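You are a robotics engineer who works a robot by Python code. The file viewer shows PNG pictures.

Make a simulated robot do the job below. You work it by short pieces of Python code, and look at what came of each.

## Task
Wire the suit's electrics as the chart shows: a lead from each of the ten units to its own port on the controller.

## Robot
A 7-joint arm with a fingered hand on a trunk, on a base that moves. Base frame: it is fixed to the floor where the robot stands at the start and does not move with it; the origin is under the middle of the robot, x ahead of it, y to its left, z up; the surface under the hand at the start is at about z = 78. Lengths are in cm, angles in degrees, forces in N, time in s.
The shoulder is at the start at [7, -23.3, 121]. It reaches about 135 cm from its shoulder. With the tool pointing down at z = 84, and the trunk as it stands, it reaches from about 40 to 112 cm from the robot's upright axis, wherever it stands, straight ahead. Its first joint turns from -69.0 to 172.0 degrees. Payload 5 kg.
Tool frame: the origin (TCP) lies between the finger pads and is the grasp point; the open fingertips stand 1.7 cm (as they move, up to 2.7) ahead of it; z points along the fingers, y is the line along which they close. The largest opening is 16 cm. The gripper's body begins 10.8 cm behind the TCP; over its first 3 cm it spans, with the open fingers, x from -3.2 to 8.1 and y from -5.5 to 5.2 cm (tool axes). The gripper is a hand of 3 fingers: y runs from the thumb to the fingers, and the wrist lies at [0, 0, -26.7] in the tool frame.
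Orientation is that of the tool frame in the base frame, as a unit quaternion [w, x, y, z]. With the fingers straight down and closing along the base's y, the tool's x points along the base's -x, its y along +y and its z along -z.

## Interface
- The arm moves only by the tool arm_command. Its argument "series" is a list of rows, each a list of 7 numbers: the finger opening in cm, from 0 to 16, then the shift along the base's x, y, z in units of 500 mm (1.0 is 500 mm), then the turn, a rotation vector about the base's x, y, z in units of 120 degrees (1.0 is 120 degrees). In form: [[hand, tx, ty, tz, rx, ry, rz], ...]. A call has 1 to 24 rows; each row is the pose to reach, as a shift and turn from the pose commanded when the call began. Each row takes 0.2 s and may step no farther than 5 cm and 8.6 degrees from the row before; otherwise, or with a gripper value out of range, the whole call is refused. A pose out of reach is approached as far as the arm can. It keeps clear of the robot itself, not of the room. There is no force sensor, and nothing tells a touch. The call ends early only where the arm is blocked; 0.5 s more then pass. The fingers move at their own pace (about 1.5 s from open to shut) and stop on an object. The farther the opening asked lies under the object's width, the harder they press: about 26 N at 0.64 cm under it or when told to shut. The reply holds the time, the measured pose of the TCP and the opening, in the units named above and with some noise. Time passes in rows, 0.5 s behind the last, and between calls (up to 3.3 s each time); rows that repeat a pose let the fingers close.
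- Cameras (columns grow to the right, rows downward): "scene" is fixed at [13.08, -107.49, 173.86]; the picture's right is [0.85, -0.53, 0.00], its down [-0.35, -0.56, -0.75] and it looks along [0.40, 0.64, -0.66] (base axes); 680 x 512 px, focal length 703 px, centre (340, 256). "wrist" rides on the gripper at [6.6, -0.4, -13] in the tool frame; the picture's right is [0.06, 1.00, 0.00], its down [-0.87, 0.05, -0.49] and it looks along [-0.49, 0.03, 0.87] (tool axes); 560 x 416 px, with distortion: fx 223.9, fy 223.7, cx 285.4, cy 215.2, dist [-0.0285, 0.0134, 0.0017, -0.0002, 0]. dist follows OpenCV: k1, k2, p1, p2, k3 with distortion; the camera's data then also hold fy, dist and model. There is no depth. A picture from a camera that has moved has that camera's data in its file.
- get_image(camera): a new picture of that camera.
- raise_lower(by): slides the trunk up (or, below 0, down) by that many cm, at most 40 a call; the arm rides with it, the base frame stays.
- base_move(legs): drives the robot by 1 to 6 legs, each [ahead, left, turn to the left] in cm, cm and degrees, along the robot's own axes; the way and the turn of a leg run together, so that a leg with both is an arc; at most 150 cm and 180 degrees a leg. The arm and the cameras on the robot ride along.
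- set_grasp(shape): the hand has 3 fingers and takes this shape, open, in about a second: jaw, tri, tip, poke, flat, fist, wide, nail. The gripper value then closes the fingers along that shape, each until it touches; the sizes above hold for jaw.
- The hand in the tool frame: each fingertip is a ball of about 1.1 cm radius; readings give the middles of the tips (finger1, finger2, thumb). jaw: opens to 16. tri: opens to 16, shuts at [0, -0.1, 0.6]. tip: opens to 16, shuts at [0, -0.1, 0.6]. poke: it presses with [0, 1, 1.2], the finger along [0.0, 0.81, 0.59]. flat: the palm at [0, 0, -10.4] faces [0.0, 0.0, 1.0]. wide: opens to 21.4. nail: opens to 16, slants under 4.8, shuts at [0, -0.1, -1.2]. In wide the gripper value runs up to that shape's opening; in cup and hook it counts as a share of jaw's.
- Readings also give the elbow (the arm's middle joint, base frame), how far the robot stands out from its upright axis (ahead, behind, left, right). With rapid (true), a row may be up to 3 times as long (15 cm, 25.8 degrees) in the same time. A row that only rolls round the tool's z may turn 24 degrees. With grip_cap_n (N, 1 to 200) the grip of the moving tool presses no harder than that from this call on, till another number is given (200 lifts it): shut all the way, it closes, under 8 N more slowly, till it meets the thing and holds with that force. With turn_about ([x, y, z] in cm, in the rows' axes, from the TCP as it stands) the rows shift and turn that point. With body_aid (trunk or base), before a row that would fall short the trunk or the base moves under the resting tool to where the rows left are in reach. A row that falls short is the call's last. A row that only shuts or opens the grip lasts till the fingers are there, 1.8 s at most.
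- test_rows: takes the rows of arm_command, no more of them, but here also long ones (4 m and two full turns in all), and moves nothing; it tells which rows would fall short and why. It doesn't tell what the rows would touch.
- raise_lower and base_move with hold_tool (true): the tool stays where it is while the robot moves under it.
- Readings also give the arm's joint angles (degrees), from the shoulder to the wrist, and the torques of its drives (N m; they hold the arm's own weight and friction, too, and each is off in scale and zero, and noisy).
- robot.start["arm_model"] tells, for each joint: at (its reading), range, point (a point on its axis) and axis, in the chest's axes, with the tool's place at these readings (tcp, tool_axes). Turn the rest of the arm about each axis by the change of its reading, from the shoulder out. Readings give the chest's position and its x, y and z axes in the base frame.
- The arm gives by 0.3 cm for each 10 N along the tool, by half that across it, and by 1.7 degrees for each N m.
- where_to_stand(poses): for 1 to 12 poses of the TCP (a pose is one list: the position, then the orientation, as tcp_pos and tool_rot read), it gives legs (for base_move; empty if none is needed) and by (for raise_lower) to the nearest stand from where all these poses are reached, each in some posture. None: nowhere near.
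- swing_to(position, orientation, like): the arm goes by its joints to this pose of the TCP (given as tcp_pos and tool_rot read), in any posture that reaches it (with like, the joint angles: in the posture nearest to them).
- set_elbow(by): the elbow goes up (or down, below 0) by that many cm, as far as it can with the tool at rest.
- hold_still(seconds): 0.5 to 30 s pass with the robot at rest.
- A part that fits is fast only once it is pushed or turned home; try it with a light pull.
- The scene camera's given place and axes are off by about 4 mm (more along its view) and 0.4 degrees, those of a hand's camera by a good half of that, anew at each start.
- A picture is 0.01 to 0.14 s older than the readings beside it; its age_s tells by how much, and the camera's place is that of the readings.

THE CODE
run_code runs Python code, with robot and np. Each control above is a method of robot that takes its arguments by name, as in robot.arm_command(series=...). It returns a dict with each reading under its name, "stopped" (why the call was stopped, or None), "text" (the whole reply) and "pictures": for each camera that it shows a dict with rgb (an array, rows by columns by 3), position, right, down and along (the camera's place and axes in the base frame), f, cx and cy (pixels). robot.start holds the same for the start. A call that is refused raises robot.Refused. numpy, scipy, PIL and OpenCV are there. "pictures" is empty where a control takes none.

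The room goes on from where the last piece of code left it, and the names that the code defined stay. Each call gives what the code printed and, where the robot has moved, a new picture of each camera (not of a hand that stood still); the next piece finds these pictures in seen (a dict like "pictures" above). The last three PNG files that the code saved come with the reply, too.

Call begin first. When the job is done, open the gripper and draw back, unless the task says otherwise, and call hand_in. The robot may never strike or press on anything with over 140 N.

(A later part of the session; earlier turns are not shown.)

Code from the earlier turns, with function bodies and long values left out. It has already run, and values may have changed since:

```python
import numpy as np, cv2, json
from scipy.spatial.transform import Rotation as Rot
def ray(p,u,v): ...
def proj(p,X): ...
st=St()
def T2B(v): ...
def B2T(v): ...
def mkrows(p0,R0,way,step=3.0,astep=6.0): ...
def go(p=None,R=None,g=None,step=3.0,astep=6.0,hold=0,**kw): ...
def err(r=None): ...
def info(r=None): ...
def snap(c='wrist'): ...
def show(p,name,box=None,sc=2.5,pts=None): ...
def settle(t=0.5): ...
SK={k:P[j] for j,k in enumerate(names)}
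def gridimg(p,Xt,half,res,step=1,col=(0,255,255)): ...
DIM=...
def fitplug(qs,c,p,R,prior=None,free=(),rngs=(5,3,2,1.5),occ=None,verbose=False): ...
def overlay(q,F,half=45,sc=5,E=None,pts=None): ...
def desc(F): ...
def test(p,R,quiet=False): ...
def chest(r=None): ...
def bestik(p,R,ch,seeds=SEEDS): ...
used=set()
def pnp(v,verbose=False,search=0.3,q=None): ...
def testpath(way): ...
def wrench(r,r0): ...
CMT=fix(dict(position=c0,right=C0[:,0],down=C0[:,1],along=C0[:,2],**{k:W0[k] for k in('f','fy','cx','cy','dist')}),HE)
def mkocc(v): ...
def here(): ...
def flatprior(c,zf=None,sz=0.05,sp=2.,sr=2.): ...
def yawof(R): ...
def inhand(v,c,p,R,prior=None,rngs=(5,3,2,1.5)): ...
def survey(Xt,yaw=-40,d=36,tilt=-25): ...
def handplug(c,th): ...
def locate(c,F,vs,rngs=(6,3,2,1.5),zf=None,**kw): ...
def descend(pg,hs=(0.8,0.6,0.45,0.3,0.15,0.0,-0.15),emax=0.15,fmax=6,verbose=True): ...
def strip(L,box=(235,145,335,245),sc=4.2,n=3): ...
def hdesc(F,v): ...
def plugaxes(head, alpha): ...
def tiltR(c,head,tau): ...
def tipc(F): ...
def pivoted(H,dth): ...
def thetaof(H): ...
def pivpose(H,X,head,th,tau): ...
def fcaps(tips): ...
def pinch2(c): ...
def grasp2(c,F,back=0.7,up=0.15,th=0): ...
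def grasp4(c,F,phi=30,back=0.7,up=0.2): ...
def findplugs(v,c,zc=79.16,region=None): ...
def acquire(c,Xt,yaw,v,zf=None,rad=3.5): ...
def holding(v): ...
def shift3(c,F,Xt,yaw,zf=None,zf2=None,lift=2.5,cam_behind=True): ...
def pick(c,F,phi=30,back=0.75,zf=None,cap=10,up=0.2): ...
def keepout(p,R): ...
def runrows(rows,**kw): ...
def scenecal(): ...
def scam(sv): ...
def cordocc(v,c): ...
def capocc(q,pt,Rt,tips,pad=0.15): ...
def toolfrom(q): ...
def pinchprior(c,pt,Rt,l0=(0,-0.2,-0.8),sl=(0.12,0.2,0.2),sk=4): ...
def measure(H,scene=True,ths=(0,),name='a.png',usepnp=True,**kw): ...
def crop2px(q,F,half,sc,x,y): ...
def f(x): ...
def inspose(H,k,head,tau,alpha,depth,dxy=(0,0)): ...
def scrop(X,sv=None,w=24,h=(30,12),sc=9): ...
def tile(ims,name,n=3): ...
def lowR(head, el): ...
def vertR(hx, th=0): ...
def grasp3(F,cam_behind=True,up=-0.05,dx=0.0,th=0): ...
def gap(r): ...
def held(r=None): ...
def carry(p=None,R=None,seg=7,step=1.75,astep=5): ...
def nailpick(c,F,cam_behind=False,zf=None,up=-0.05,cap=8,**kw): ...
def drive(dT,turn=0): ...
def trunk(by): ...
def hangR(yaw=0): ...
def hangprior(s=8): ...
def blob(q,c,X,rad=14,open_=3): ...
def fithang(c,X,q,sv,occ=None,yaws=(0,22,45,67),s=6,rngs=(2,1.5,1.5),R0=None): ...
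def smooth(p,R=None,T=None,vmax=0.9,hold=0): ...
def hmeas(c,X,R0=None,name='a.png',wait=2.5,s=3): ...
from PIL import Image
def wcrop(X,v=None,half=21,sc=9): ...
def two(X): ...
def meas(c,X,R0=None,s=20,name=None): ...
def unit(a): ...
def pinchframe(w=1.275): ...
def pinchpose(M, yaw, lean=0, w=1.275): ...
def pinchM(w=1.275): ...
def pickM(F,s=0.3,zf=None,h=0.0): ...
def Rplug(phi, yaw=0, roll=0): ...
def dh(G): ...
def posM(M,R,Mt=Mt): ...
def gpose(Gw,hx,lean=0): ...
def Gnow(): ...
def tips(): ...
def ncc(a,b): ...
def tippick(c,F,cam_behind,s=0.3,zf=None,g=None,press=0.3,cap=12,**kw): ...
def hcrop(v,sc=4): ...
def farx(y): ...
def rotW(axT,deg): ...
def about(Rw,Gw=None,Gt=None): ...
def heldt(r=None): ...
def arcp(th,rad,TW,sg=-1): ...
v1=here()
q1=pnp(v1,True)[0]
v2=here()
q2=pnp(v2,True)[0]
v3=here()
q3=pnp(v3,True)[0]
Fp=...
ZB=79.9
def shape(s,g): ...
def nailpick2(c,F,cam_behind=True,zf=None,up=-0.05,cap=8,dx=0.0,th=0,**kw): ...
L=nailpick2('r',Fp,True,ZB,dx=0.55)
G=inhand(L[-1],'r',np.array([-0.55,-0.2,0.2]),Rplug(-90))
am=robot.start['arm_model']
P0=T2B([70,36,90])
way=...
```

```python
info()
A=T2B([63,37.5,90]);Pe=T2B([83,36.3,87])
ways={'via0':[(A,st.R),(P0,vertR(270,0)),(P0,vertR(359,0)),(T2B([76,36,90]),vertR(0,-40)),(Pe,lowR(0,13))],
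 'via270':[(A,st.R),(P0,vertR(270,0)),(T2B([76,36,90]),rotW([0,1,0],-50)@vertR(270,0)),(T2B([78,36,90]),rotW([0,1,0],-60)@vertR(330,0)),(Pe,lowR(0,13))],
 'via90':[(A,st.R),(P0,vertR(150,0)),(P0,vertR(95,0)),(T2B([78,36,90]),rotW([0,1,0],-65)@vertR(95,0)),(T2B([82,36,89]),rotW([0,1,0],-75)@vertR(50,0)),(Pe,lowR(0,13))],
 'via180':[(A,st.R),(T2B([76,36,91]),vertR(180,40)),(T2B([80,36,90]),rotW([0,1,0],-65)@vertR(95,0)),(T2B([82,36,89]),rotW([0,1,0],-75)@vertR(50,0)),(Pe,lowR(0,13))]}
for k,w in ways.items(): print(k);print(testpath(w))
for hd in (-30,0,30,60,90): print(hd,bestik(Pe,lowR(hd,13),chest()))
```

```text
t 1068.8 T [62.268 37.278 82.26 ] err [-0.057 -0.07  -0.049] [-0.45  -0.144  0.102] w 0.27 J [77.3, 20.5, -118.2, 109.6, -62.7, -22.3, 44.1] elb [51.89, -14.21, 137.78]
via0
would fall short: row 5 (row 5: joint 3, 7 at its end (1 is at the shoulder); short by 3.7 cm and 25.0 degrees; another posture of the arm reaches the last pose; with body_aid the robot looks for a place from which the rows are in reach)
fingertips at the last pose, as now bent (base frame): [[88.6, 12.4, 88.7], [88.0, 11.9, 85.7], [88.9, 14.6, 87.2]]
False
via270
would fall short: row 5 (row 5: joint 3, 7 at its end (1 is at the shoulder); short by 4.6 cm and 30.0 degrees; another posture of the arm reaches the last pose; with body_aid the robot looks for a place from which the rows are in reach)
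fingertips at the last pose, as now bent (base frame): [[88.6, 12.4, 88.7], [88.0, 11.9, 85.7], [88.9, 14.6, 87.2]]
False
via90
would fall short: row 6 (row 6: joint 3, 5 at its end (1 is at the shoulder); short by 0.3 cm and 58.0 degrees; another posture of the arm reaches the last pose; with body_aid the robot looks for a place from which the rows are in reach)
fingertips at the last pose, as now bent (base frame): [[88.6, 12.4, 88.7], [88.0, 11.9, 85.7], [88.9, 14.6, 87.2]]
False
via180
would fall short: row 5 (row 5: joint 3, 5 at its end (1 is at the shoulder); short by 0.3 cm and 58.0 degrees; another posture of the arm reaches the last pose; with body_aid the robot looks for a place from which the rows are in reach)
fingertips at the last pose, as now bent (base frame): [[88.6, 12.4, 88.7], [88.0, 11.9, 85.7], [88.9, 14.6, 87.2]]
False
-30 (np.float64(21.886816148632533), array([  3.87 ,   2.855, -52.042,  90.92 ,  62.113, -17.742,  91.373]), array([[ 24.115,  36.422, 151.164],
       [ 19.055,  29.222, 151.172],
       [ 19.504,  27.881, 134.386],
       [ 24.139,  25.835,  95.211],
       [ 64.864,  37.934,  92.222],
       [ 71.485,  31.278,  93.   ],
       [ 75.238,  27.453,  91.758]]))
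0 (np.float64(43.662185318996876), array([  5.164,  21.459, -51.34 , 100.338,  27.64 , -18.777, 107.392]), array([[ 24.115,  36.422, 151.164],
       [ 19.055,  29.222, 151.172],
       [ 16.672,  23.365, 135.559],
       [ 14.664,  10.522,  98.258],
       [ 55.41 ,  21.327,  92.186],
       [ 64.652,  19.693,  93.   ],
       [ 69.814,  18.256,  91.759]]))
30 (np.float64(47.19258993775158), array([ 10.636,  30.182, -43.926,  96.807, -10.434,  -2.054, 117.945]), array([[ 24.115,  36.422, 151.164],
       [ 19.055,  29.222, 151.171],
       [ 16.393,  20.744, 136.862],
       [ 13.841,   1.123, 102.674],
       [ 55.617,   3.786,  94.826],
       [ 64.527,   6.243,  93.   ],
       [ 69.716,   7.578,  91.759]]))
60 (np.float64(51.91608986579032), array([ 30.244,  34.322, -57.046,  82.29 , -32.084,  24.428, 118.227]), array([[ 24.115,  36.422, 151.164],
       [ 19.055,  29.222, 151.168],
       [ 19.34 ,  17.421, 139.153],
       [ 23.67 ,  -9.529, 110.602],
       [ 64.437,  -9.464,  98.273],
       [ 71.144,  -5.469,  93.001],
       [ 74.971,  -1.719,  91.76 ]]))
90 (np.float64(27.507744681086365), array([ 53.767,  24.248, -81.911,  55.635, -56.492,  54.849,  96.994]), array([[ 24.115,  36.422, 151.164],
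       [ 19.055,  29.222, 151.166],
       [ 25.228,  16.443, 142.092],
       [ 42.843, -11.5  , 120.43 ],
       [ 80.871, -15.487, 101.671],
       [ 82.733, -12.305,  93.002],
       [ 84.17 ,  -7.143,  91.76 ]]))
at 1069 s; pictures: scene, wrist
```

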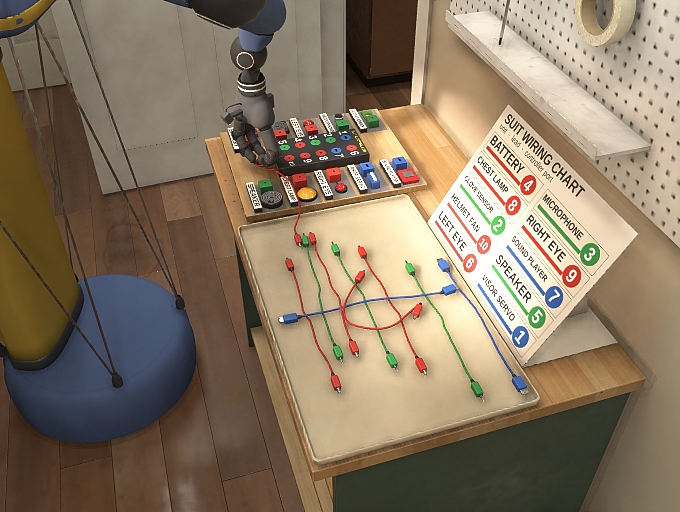

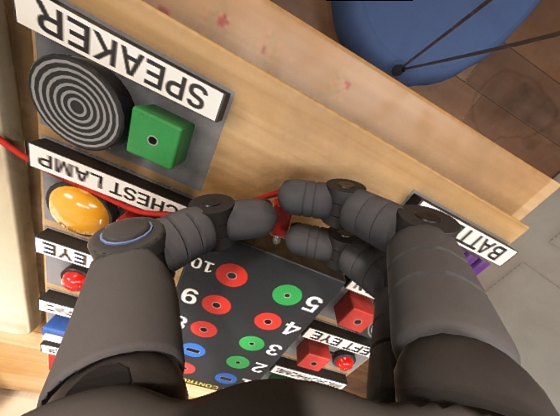

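```python
P1=T2B([72,35,90])
base=[(A,st.R),(P1,vertR(150,0)),(P1,vertR(90,0)),(P1,lowR(90,60)),(P1,lowR(90,35))]
for name,w in {'a':[(P1,lowR(60,25)),(P1,lowR(30,20)),(Pe,lowR(0,13))],'b':[(P1,lowR(75,20)),(Pe,lowR(60,13))],'c':[(P1,lowR(90,15)),(P1,lowR(60,15)),(P1,lowR(30,15)),(Pe,lowR(0,13))]}.items():
    print(name,testpath(base+w))
```

```text
would fall short: row 8 (row 8: joint 3, 5 at its end (1 is at the shoulder); short by 2.4 cm and 75.0 degrees; another posture of the arm reaches the last pose; with body_aid the robot looks for a place from which the rows are in reach)
fingertips at the last pose, as now bent (base frame): [[88.6, 12.4, 88.7], [88.0, 11.9, 85.7], [88.9, 14.6, 87.2]]
a False
b True
would fall short: row 9 (row 9: joint 3, 5 at its end (1 is at the shoulder); short by 2.1 cm and 69.0 degrees; another posture of the arm reaches the last pose; with body_aid the robot looks for a place from which the rows are in reach)
fingertips at the last pose, as now bent (base frame): [[88.6, 12.4, 88.7], [88.0, 11.9, 85.7], [88.9, 14.6, 87.2]]
c False
at 1069 s; pictures: scene, wrist
```

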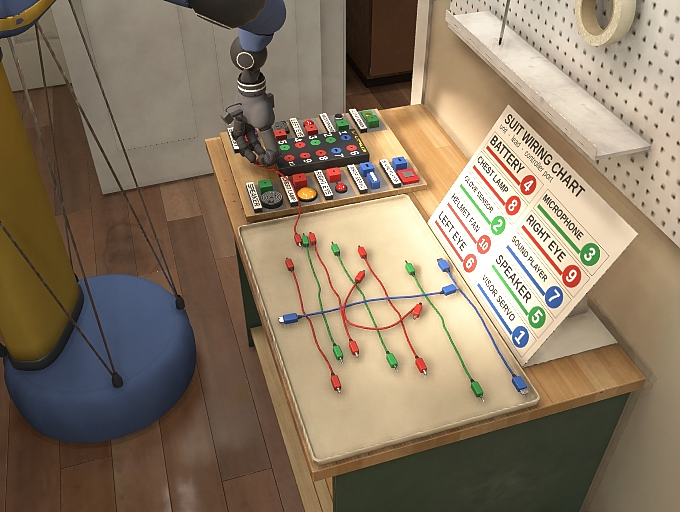

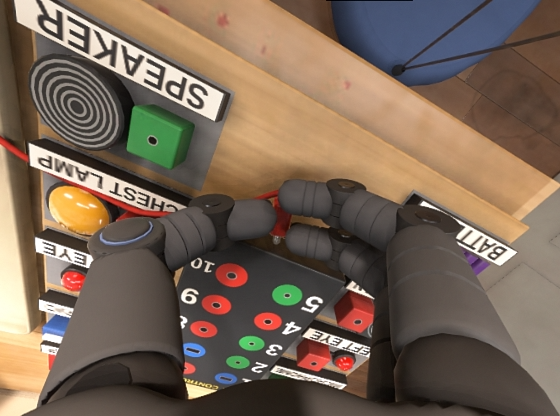

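```python
L=[]
for p,R in base[:3]: carry(p,R)
L.append(here());print(tips())
for p,R in base[3:]+[(T2B([76,35,90]),lowR(75,20)),(T2B([84.1,36,89]),lowR(65,13))]: carry(p,R)
v=here();L.append(v);info();print(tips())
tile([show(v,None,(225,150,345,270),4) for v in L]+[scrop(st.p,w=24,h=(20,28),sc=10)],'a.png',3)
```

```text
[[1.45, 0.61, -1.34], [-1.5, 1.23, -1.05], [0.09, -1.71, -1.32]]
t 1084.4 T [83.995 36.003 88.87 ] err [-0.101  0.031 -0.13 ] [ 0.101 -0.155  0.286] w 0.1 J [44.3, 37.5, -78.1, 81.8, -19.2, 32.2, 128.6] elb [28.22, -15.15, 118.07]
[[1.5, 0.5, -1.32], [-1.5, 1.23, -1.05], [-0.05, -1.47, -1.31]]
at 1084 s; pictures: scene, wrist, a.png
```

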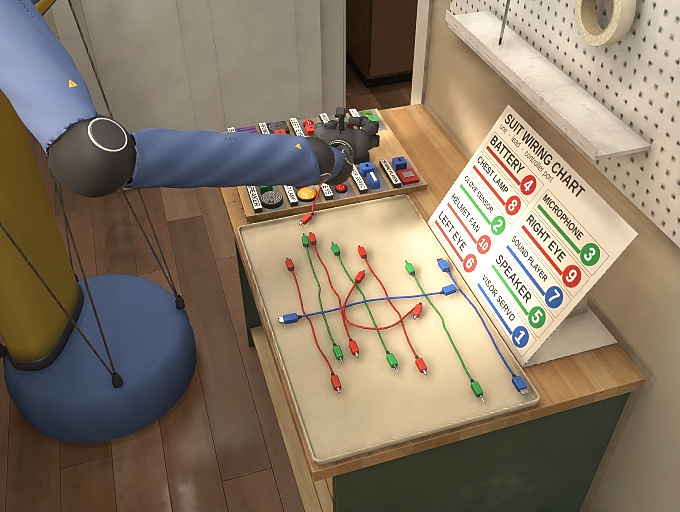

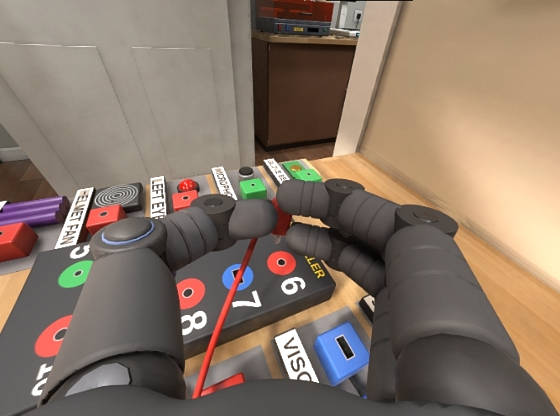

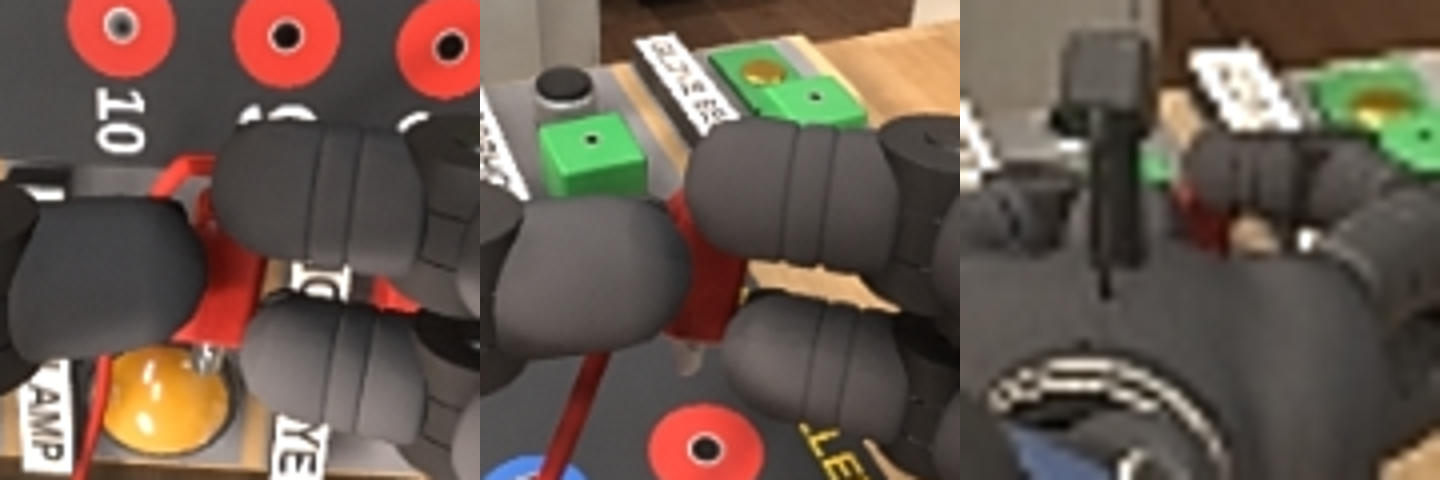

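```python
for hd in (50,40,30,20):
    print(hd,test(st.p,lowR(hd,13),True))
carry(T2B([84.1,36,87.5]),lowR(42,13));v=here();info();print(tips())
sv=snap('scene')
tile([show(v,None,(225,150,345,270),4),scrop(st.p,sv,w=24,h=(20,28),sc=10)],'a.png',2)
```

```text
50 True
40 True
30 True
20 True
t 1086.5 T [84.007 35.996 87.34 ] err [-0.091  0.021 -0.16 ] [-0.173 -0.268  0.4  ] w 0.1 J [31.6, 39.3, -71.2, 92.6, -2.5, 9.4, 131.8] elb [20.8, -12.08, 112.77]
[[1.5, 0.5, -1.32], [-1.5, 1.23, -1.05], [-0.05, -1.47, -1.31]]
at 1087 s; pictures: scene, wrist, a.png
```

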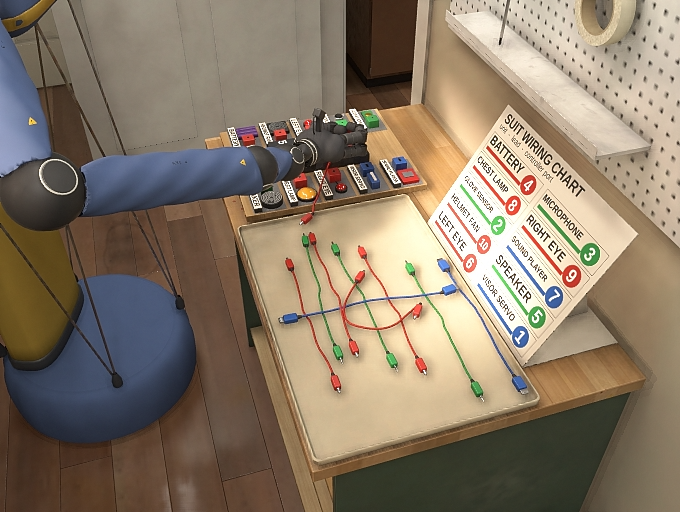

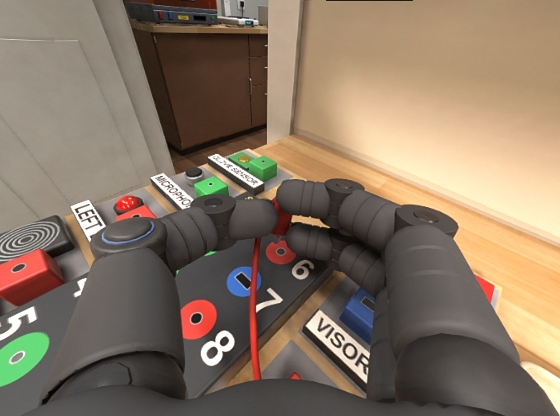

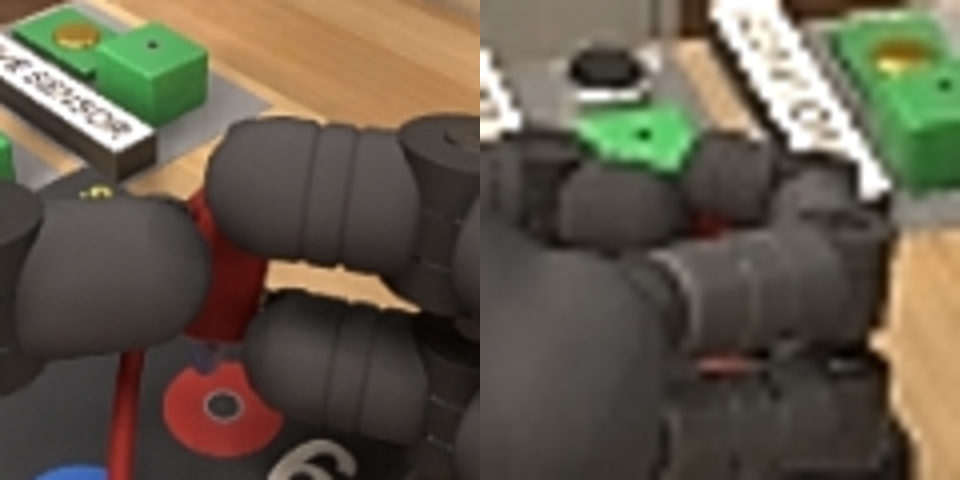

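```python
def tipray(u,v,x=None,z=None):
    d=ray(CMT,u,v);d=d[1] if isinstance(d,tuple) else d;o=CMT['position'];t=((x-o[0])/d[0]) if x is not None else ((z-o[2])/d[2]);return o+t*d
TP=tipray(276.2,240.0,x=-2.55);print(TP)
def where(TP,verbose=False):
    v=here();q=pnp(v,verbose)[0];pt,Rt=toolfrom(q);return v,q,pt+Rt@TP
used=set(used) if not isinstance(used,set) else used
v,q,X=where(TP,True);print(B2T(X))
go(st.p+(SK['6']+[0,0,1.0]-X),step=0.6);v,q,X=where(TP,True);print(B2T(X-SK['6']))
go(st.p+(SK['6']+[0,0,0.6]-X),step=0.3);v,q,X=where(TP,True);print(B2T(X-SK['6']))
show(v,'a.png',(255,215,305,265),14,pts=[proj(CMT,TP),proj(q,SK['6']),proj(q,SK['6']+[0,0,0.6])]);
```

```text
[-2.55  -0.345 -0.097]
pnp 3 rot [-0.005 -0.088 -0.031] shift [-0.023  0.049 -0.013] res 0.02349352943068084
[83.324 35.854 84.945]
pnp 3 rot [ 0.065 -0.004 -0.029] shift [ 0.012  0.078 -0.017] res 0.04757166729975874
[-0.013 -0.029  1.08 ]
pnp 3 rot [-0.005  0.017  0.021] shift [ 0.01  -0.016  0.011] res 0.021051654642339677
[ 0.068 -0.023  0.607]
at 1096 s; pictures: scene, wrist, a.png
```

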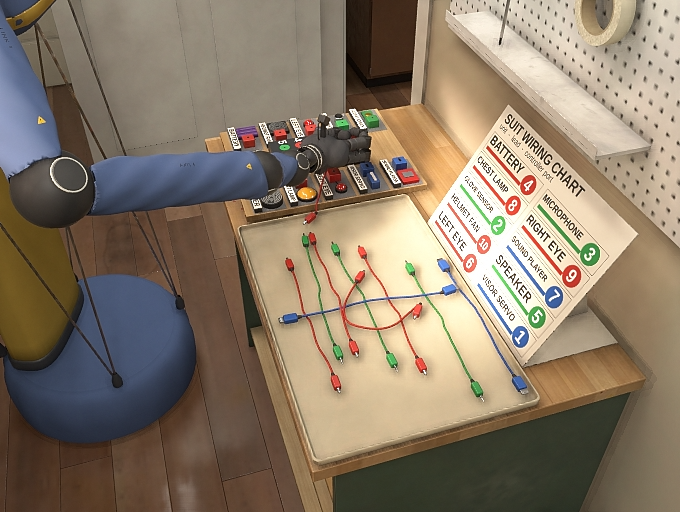

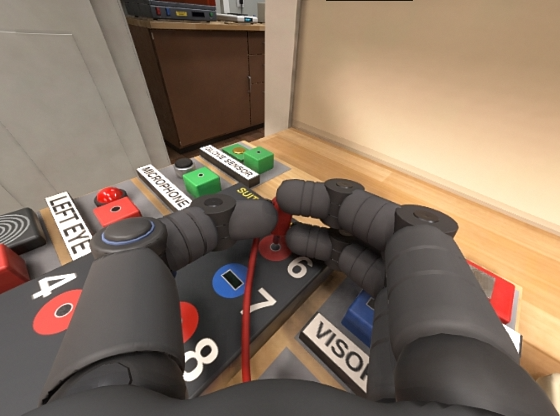

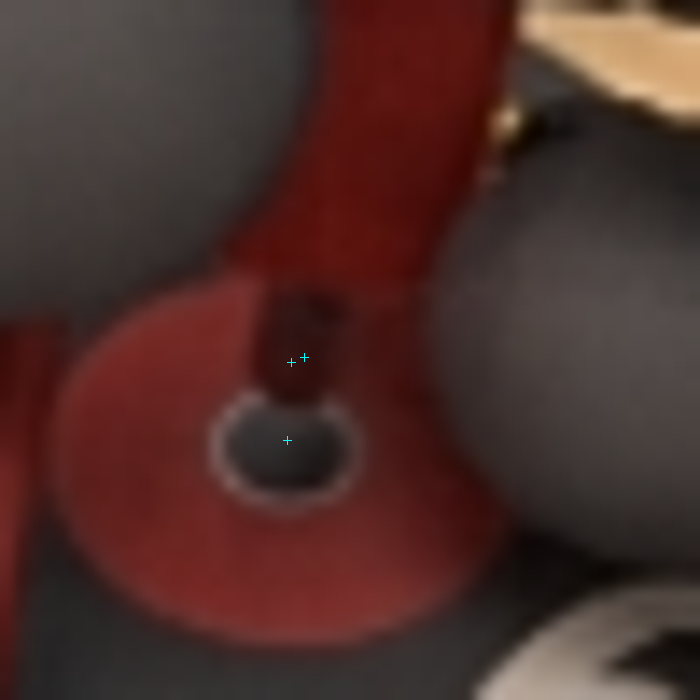

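```python
def zoom(v,sc=8,box=(255,215,305,265),pts=None): return show(v,None,box,sc,pts=pts)
TP=tipray(275.7,240.6,x=-2.55);print(TP)
v,q,X=where(TP);d=SK['6']-X;go(st.p+[d[0],d[1],0]);r0=st.last;ims=[]
for k in range(6):
    go(st.p+[0,0,-0.12]);v,q,X=where(TP);print(B2T(X-SK['6']),'F',wrench(st.last,r0).round(1),'err',B2T(err()[0]),tips());ims.append(zoom(v,pts=[proj(CMT,TP)]))
    if not held(): break
tile(ims,'a.png',3)
```

```text
[-2.55  -0.378 -0.173]
[-0.011 -0.022  0.484] F [-1.3  0.3  0.6] err [-0.096 -0.127 -0.062] [[1.5, 0.5, -1.32], [-1.5, 1.23, -1.05], [-0.05, -1.47, -1.31]]
[-0.004 -0.002  0.352] F [-0.7  0.9  0.8] err [ 0.01  -0.284 -0.062] [[1.5, 0.5, -1.32], [-1.51, 1.22, -1.05], [-0.05, -1.47, -1.31]]
[ 0.046 -0.015  0.27 ] F [-0.8  0.5  2.4] err [-0.046 -0.009  0.018] [[1.5, 0.5, -1.32], [-1.43, 1.31, -1.1], [-0.05, -1.47, -1.31]]
[ 0.04  -0.023  0.182] F [-1.6 -0.4  3.5] err [-0.071 -0.068 -0.062] [[1.5, 0.5, -1.32], [-1.43, 1.31, -1.1], [-0.05, -1.47, -1.31]]
[ 0.047 -0.021  0.163] F [-1.9 -0.3  5. ] err [-0.062 -0.065  0.038] [[1.5, 0.5, -1.32], [-1.43, 1.31, -1.1], [-0.05, -1.47, -1.31]]
[-0.001  0.016 -0.061] F [-2.6 -1.   5.2] err [ 0.009 -0.17   0.028] [[1.5, 0.5, -1.32], [-1.43, 1.31, -1.1], [-0.05, -1.47, -1.31]]
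at 1103 s; pictures: scene, wrist, a.png
```

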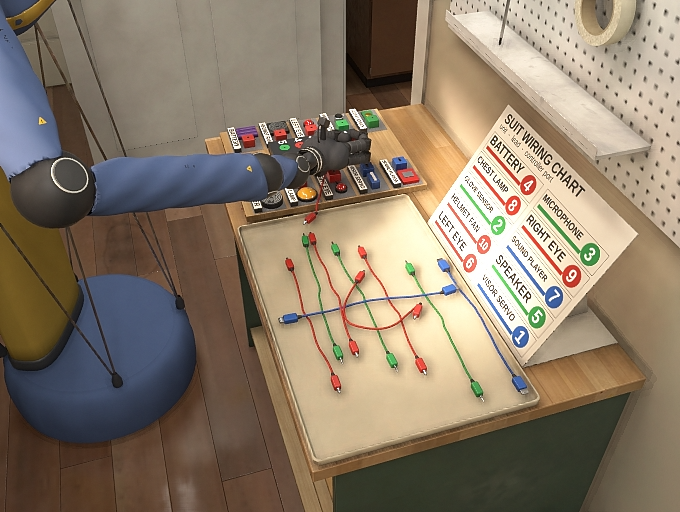

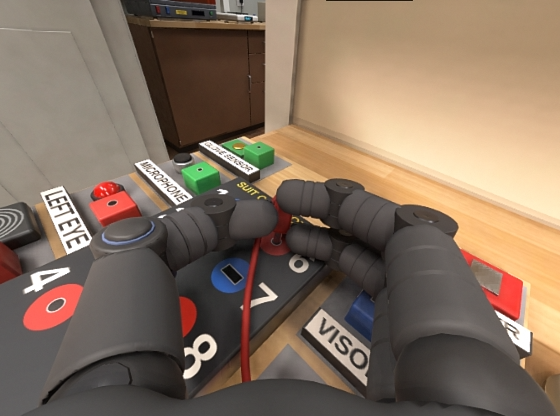

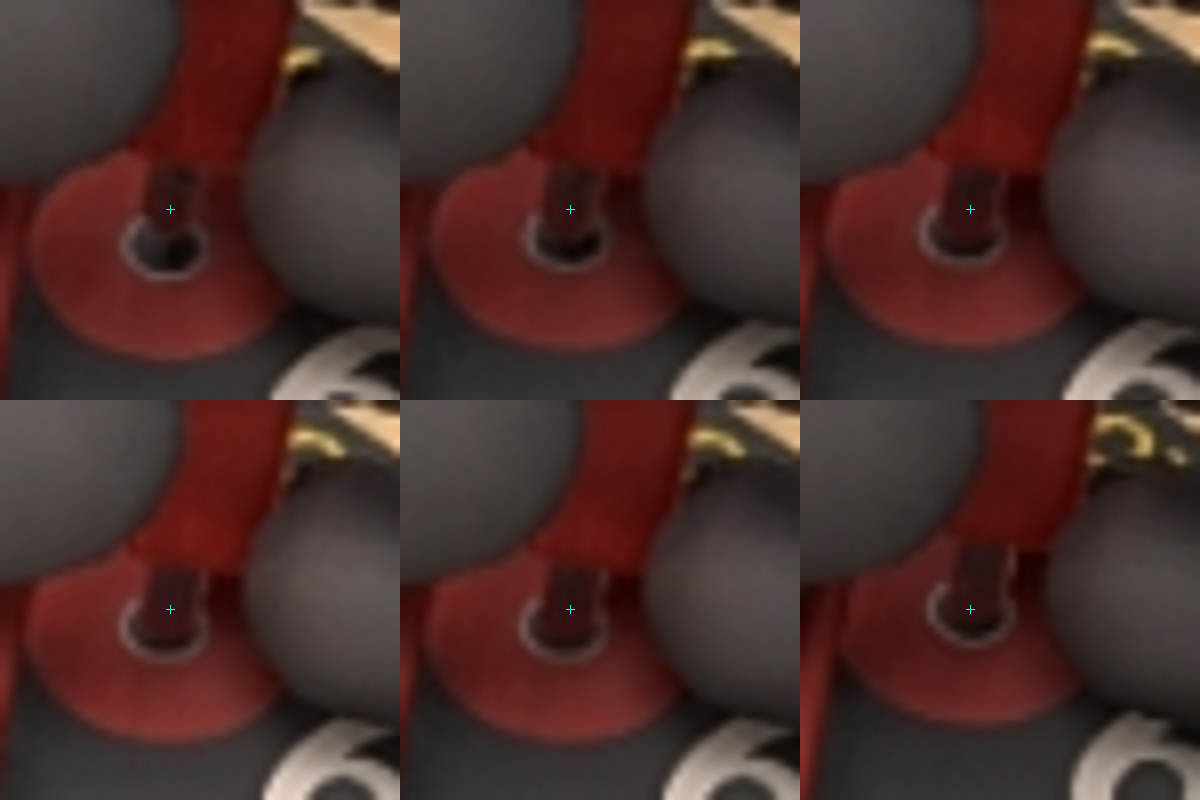

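```python
go(st.p+[0,0,1.0],step=0.3);v=here();print(tips());carry(st.p+[0,0,3]);v2=here()
tile([zoom(v,8,(245,190,315,260)),zoom(v2,8,(245,190,315,260))],'a.png',2)
Pb=SK['battery']+[0,0,3.0]
for hd in (45,30,15,0):
    print(hd,testpath([(T2B([72,42,89]),lowR(40,13)),(Pb+[0,0,3],lowR(hd,8)),(Pb,lowR(hd,-3))]))
```

```text
[[1.5, 0.5, -1.32], [-1.43, 1.31, -1.1], [-0.05, -1.47, -1.31]]
45 True
30 True
15 True
0 True
at 1105 s; pictures: scene, wrist, a.png
```

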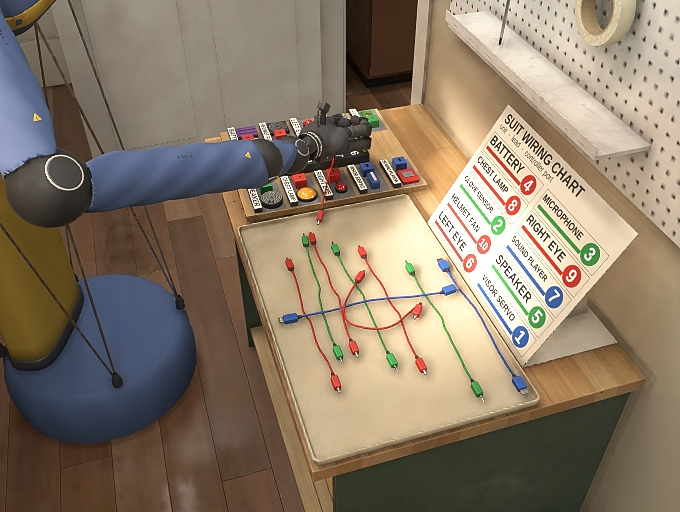

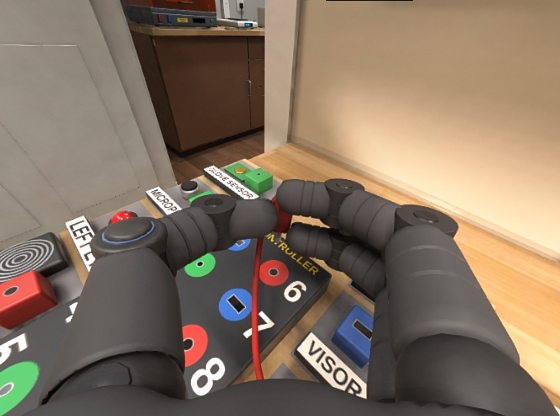

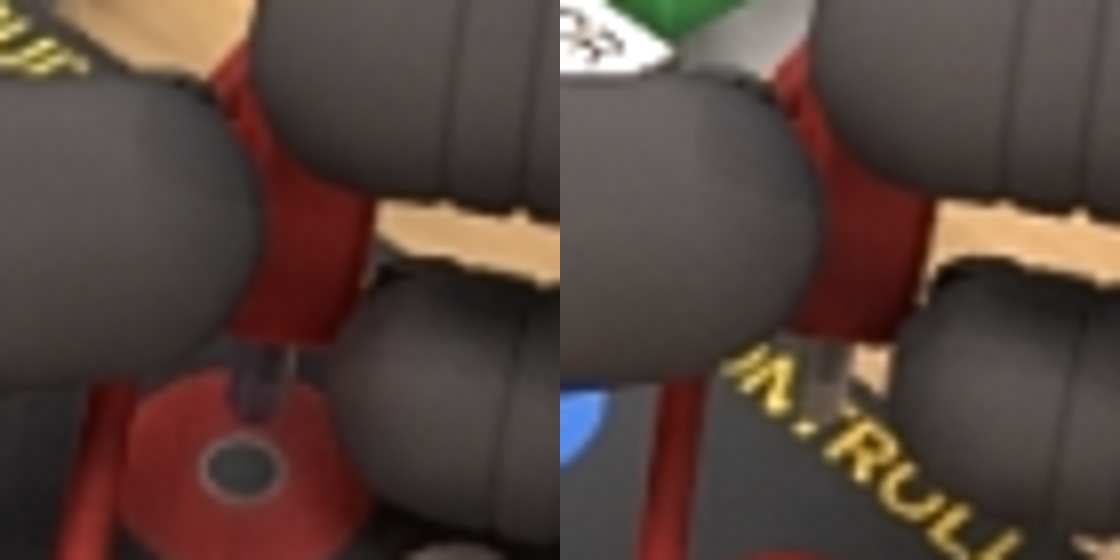

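```python
carry(T2B([72,42,89.5]),lowR(35,13));carry(Pb+[0,0,3],lowR(5,8));carry(Pb+[0,0,1.5],lowR(-10,0))
v=here();sv=snap('scene');info();print(tips())
tile([zoom(v,8,(245,190,315,260)),scrop(st.p,sv,w=20,h=(16,24),sc=14)],'a.png',2)
```

```text
t 1114.0 T [61.605 48.656 86.55 ] err [-0.117 -0.003 -0.064] [-0.323  0.406  0.3  ] w 0.09 J [-7.1, 17.8, -70.6, 101.5, 62.0, 4.2, 95.8] elb [6.53, 21.44, 96.95]
[[1.5, 0.5, -1.32], [-1.43, 1.31, -1.1], [-0.05, -1.47, -1.31]]
at 1114 s; pictures: scene, wrist, a.png
```

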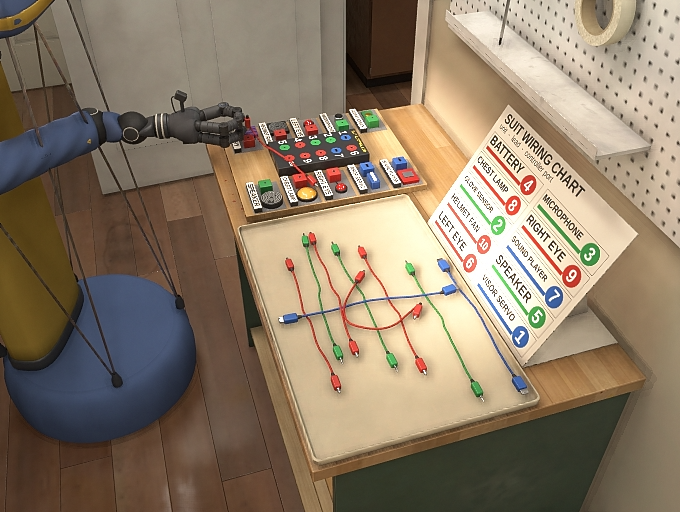

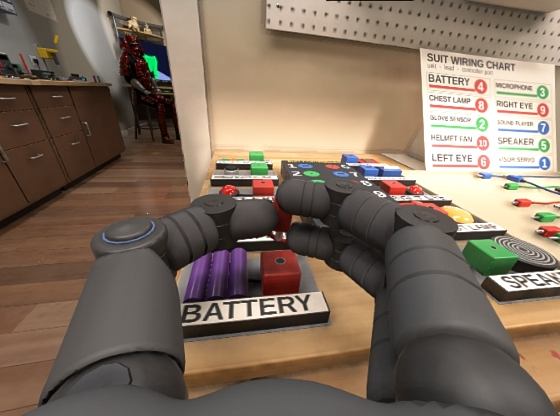

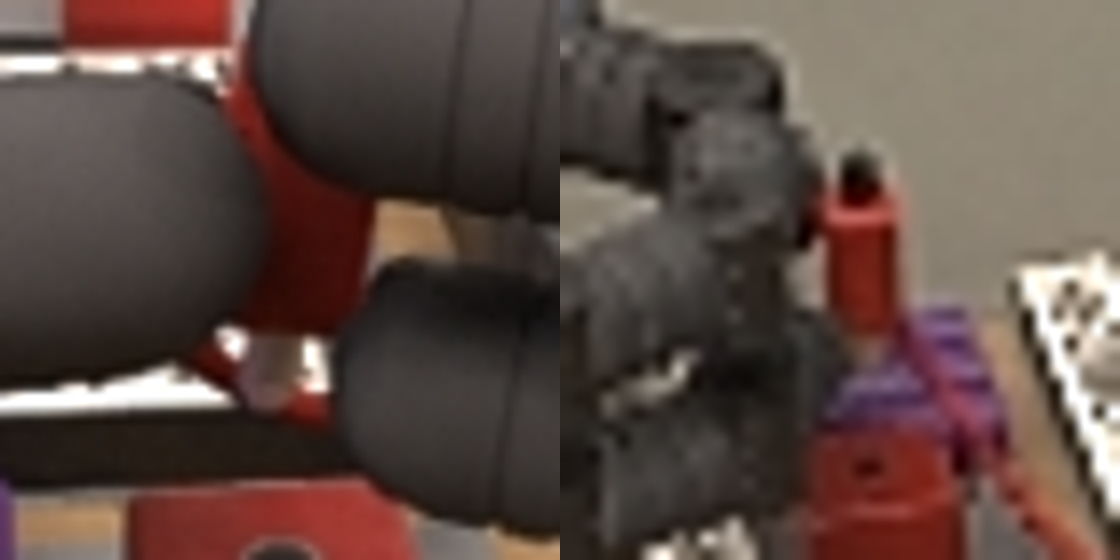

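```python
def fit2(c,p,R,prior=None,rngs=(3,2,1.5,1.5),name=None,usew=True):
    v=here();q=pnp(v)[0];q.pop('f32',None);sv=scam(snap('scene'));pt,Rt=toolfrom(q)
    F=fitplug([q,sv],c,pt+Rt@p,Rt@R,prior=prior,rngs=rngs,occ=[mkocc(v),None])
    G=dict(F);G['p']=Rt.T@(F['p']-pt);G['R']=Rt.T@F['R'];F['v']=v;F['q']=q
    print('tip',B2T(tipc(F)).round(2),'axis',B2T(F['R'][:,2]).round(3),'| hand',dh(G))
    im=np.hstack([overlay(q,F,35,8,F['Es'][0]),overlay(sv,F,20,14,F['Es'][1])])
    if name: Image.fromarray(im).save(name)
    return F,G,im
F,G,im=fit2('r',np.array([-0.4,-0.05,0.3]),Rplug(-90,8),name='a.png')
```

```text
tip [61.87 48.83 84.13] axis [-0.035  0.049 -0.998] | hand c [-0.41 -0.07  0.18] ax [-1.   -0.05 -0.04] phi -92 x [-0.05  1.    0.06] tip [-2.43 -0.17  0.1 ] n [29, 50] mad 0.03
at 1114 s; pictures: scene, wrist, a.png
```

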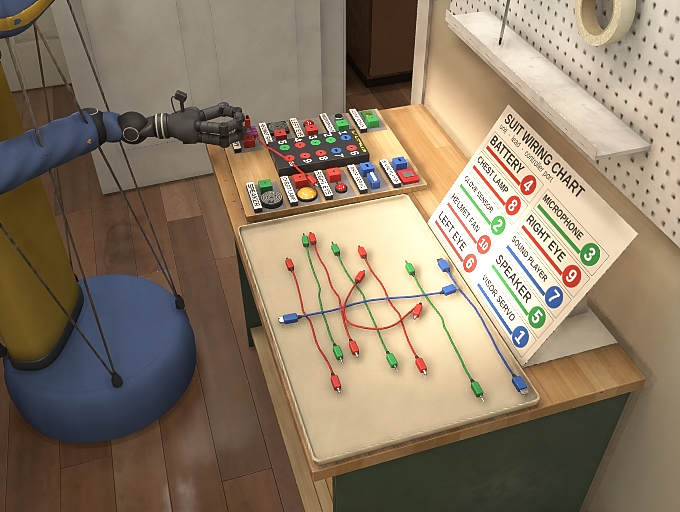

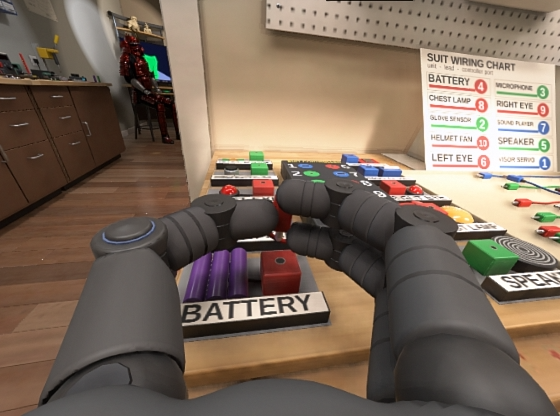

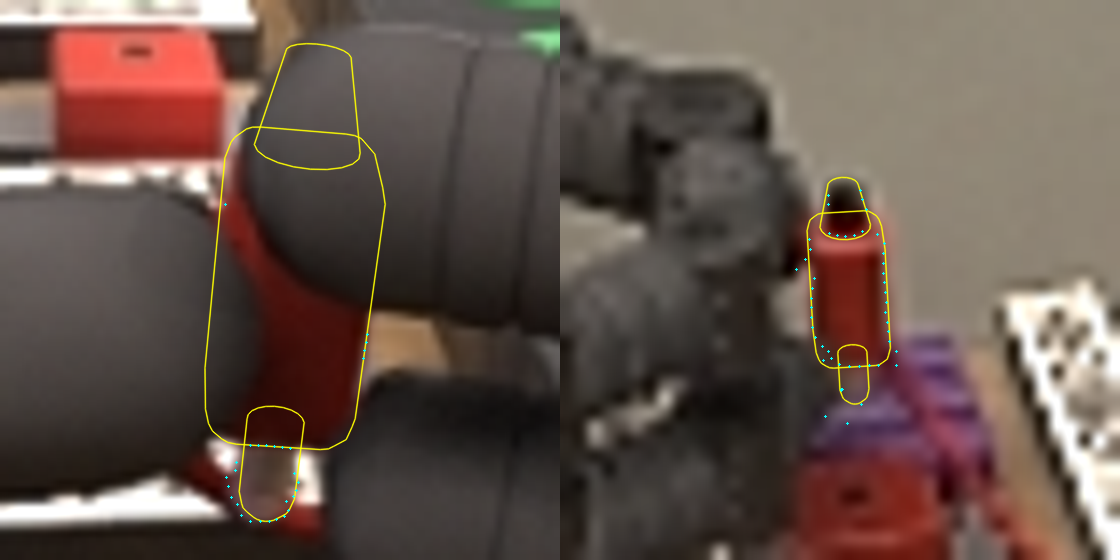

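```python
go(g=0,hold=2,grip_cap_n=16);print(tips())
R=lowR(-20,5)@Rot.from_euler('z',-7,degrees=True).as_matrix()
def protr(R,G):
    t=np.array(tips());return (R@t[1])[2]-1.13-((R@tipc(G))[2]-0.25)
print(B2T(R@G['R'][:,2]),protr(R,G))
R2=lowR(-20,5)@Rot.from_euler('z',7,degrees=True).as_matrix();print(B2T(R2@G['R'][:,2]),protr(R2,G))
if protr(R2,G)>protr(R,G): R=R2
S=SK['battery'];print(test(S+[0,0,1.2]-R@tipc(G),R))
go(S+[0,0,1.2]-R@tipc(G),R,step=0.6,astep=3)
F,G,im=fit2('r',G['p'],G['R']);ims=[im]
go(st.p+S+[0,0,0.7]-tipc(F));F,G,im=fit2('r',G['p'],G['R']);ims.append(im);print(B2T(tipc(F)-S))
tile(ims,'a.png',1)
```

```text
[[1.46, 0.05, -1.48], [-1.54, 1.57, -0.72], [-0.04, -1.1, -1.5]]
[-0.144 -0.025 -0.989] 0.2834480291364456
[-0.06   0.203 -0.977] -0.1379899024082767
True
tip [62.02 49.09 84.12] axis [ 0.047  0.586 -0.809] | hand c [-0.03  0.77  0.27] ax [-0.74 -0.66 -0.08] phi -96 x [-0.67  0.75  0.  ] tip [-1.54 -0.58  0.11] n [0, 23] mad 0.10
tip [61.55 47.41 83.71] axis [ 0.052  0.425 -0.903] | hand c [0.67 1.93 0.37] ax [-0.85 -0.53 -0.01] phi -91 x [-0.48  0.78 -0.41] tip [-1.05  0.86  0.34] n [0, 25] mad 0.10
[-0.165 -1.276  1.591]
at 1119 s; pictures: scene, wrist, a.png
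```

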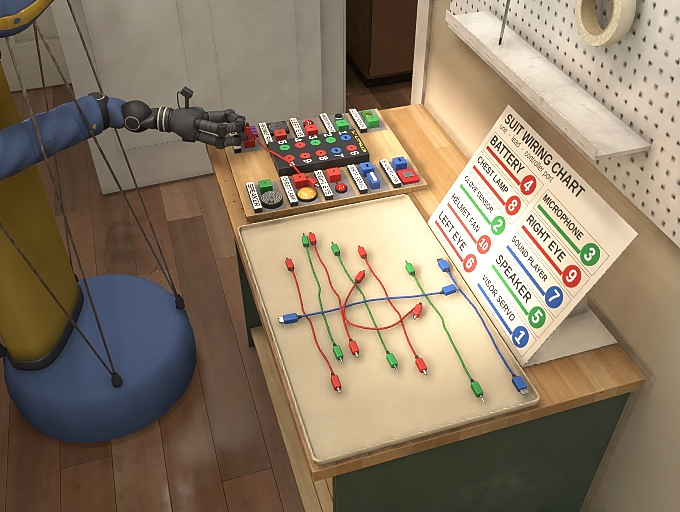

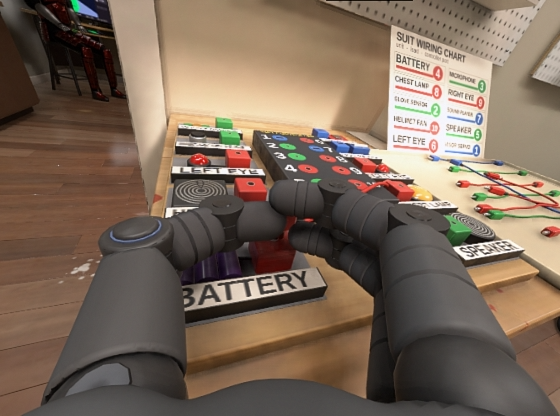

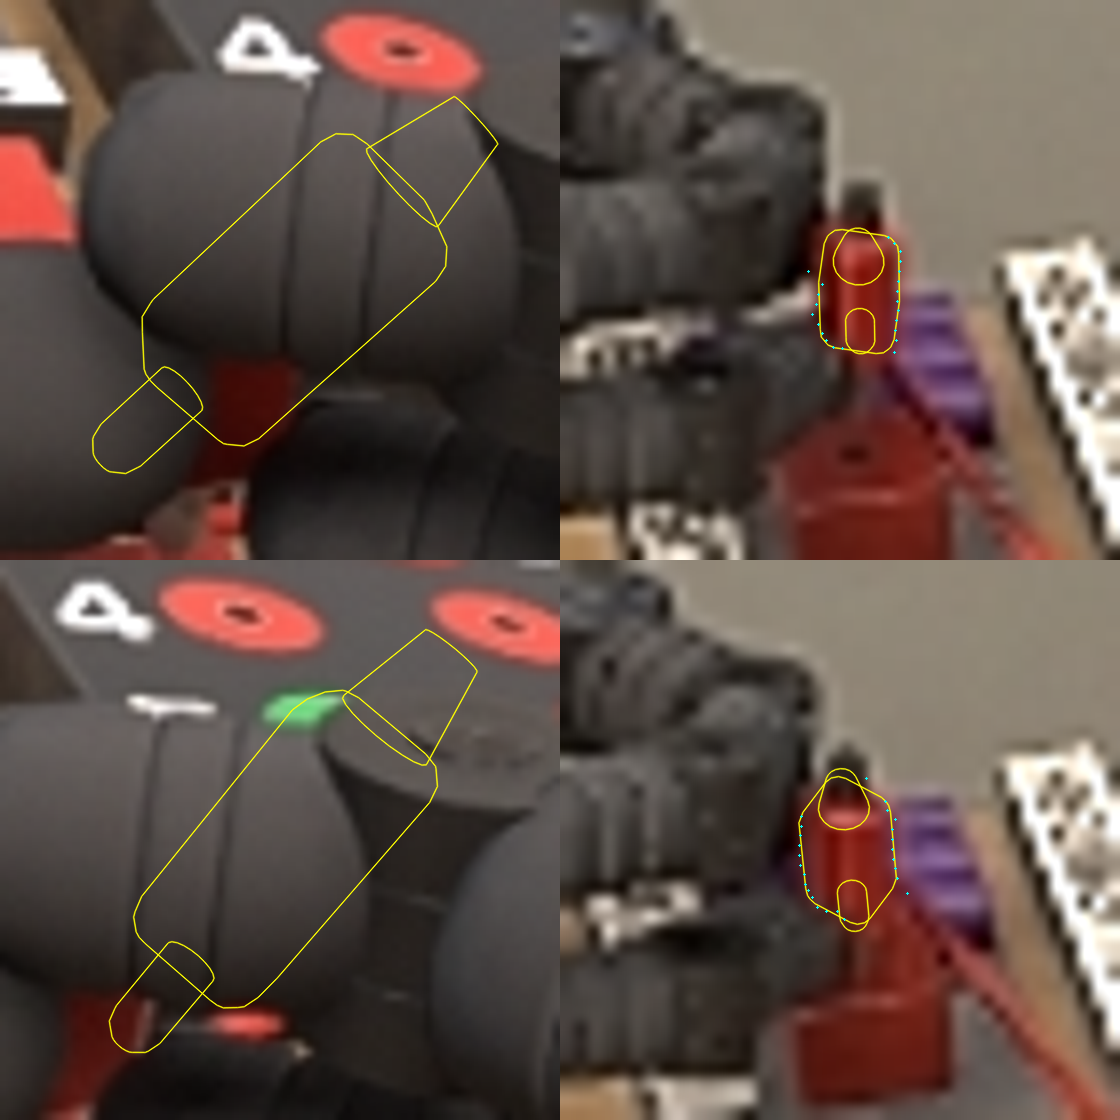

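```python
print(tips(),B2T(err()[0]))
go(st.p+[0,0,1.2],step=0.4);v=here();sv=snap('scene');print(tips())
tile([zoom(v,8,(245,190,315,260)),scrop(st.p,sv,w=20,h=(16,24),sc=14)],'a.png',2)
print(proj(scam(sv),st.p))
```

```text
[[1.46, 0.05, -1.48], [-1.54, 1.57, -0.72], [-0.04, -0.97, -1.51]] [0.069 0.17  0.054]
[[1.46, 0.05, -1.48], [-1.57, 1.43, -0.8], [-0.04, -0.97, -1.51]]
[246.082 124.976]
at 1121 s; pictures: scene, wrist, a.png
```

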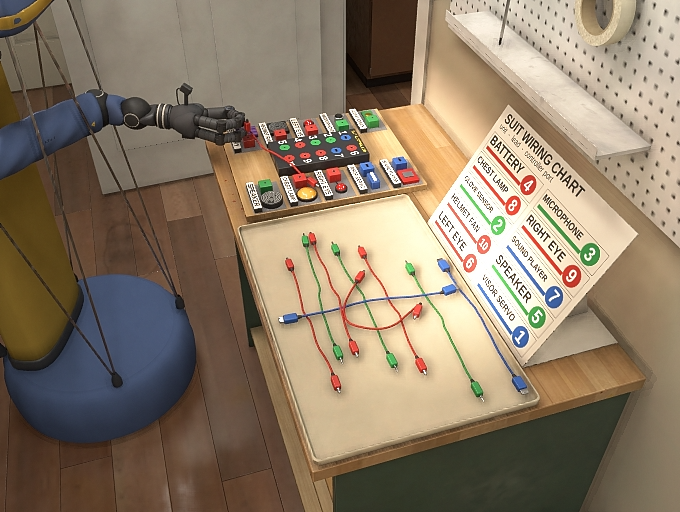

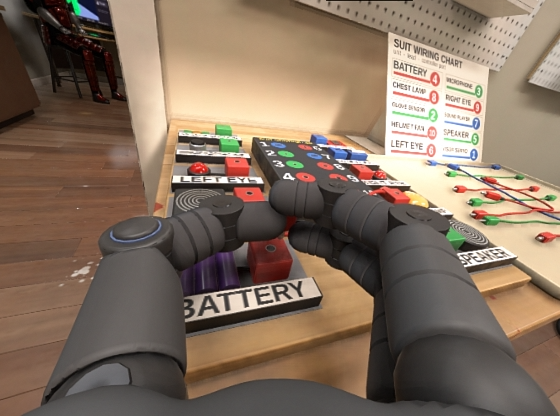

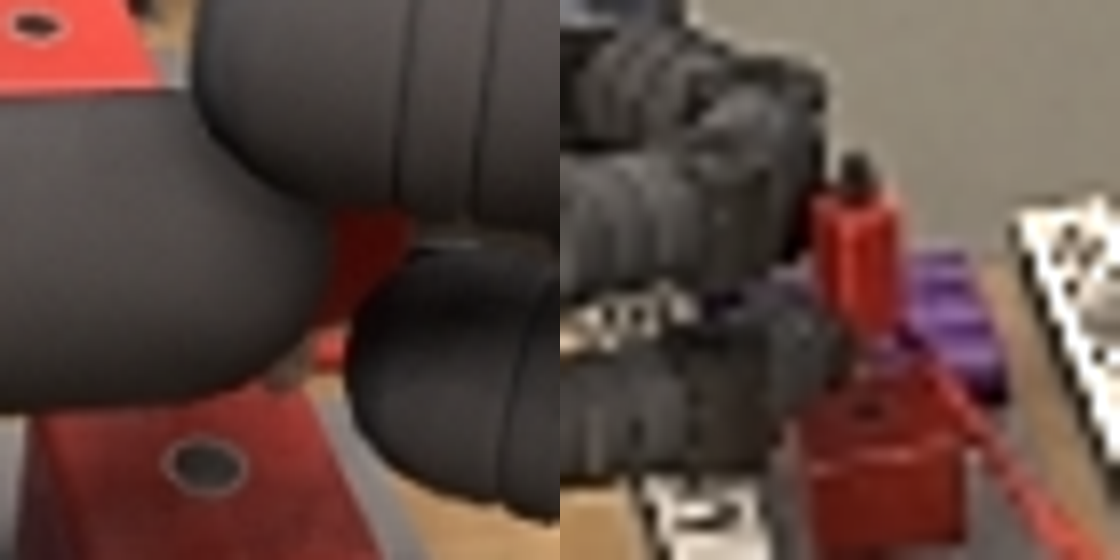

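```python
go(st.p+[0,0,2.5],step=0.8,grip_cap_n=8)
def heldany(): return max(gap(st.last))>2.15
def carry2(p,R,seg=7,step=1.75,astep=5,chk=heldany):
    rows=mkrows(st.p,st.R,[(np.array(p,float),R,st.g)],step,astep)
    for i in range(0,len(rows),seg):
        runrows(rows[i:i+seg])
        if not chk(): raise RuntimeError('lost the plug at %s %s'%(B2T(st.p),tips()))
way=[(T2B([66,44,89]),lowR(15,12)),(T2B([74,36,89]),lowR(50,20)),(T2B([80,26,88]),lowR(80,40)),(T2B([85,13,84]),vertR(90,0))]
print(testpath(way))
for p,R in way: carry2(p,R)
v=here();info();print(tips());show(v,'w.png',None,2);
```

```text
True
t 1134.9 T [85.008 13.065 83.97 ] err [ 0.025  0.061 -0.03 ] [0.135 0.391 0.015] w 0.01 J [75.6, 27.1, -103.3, 74.4, -67.7, -7.1, 117.9] elb [46.88, -17.26, 137.04]
[[1.49, 0.22, -1.36], [-1.45, 1.3, -0.8], [-0.02, -1.16, -1.38]]
at 1135 s; pictures: scene, wrist, w.png
```

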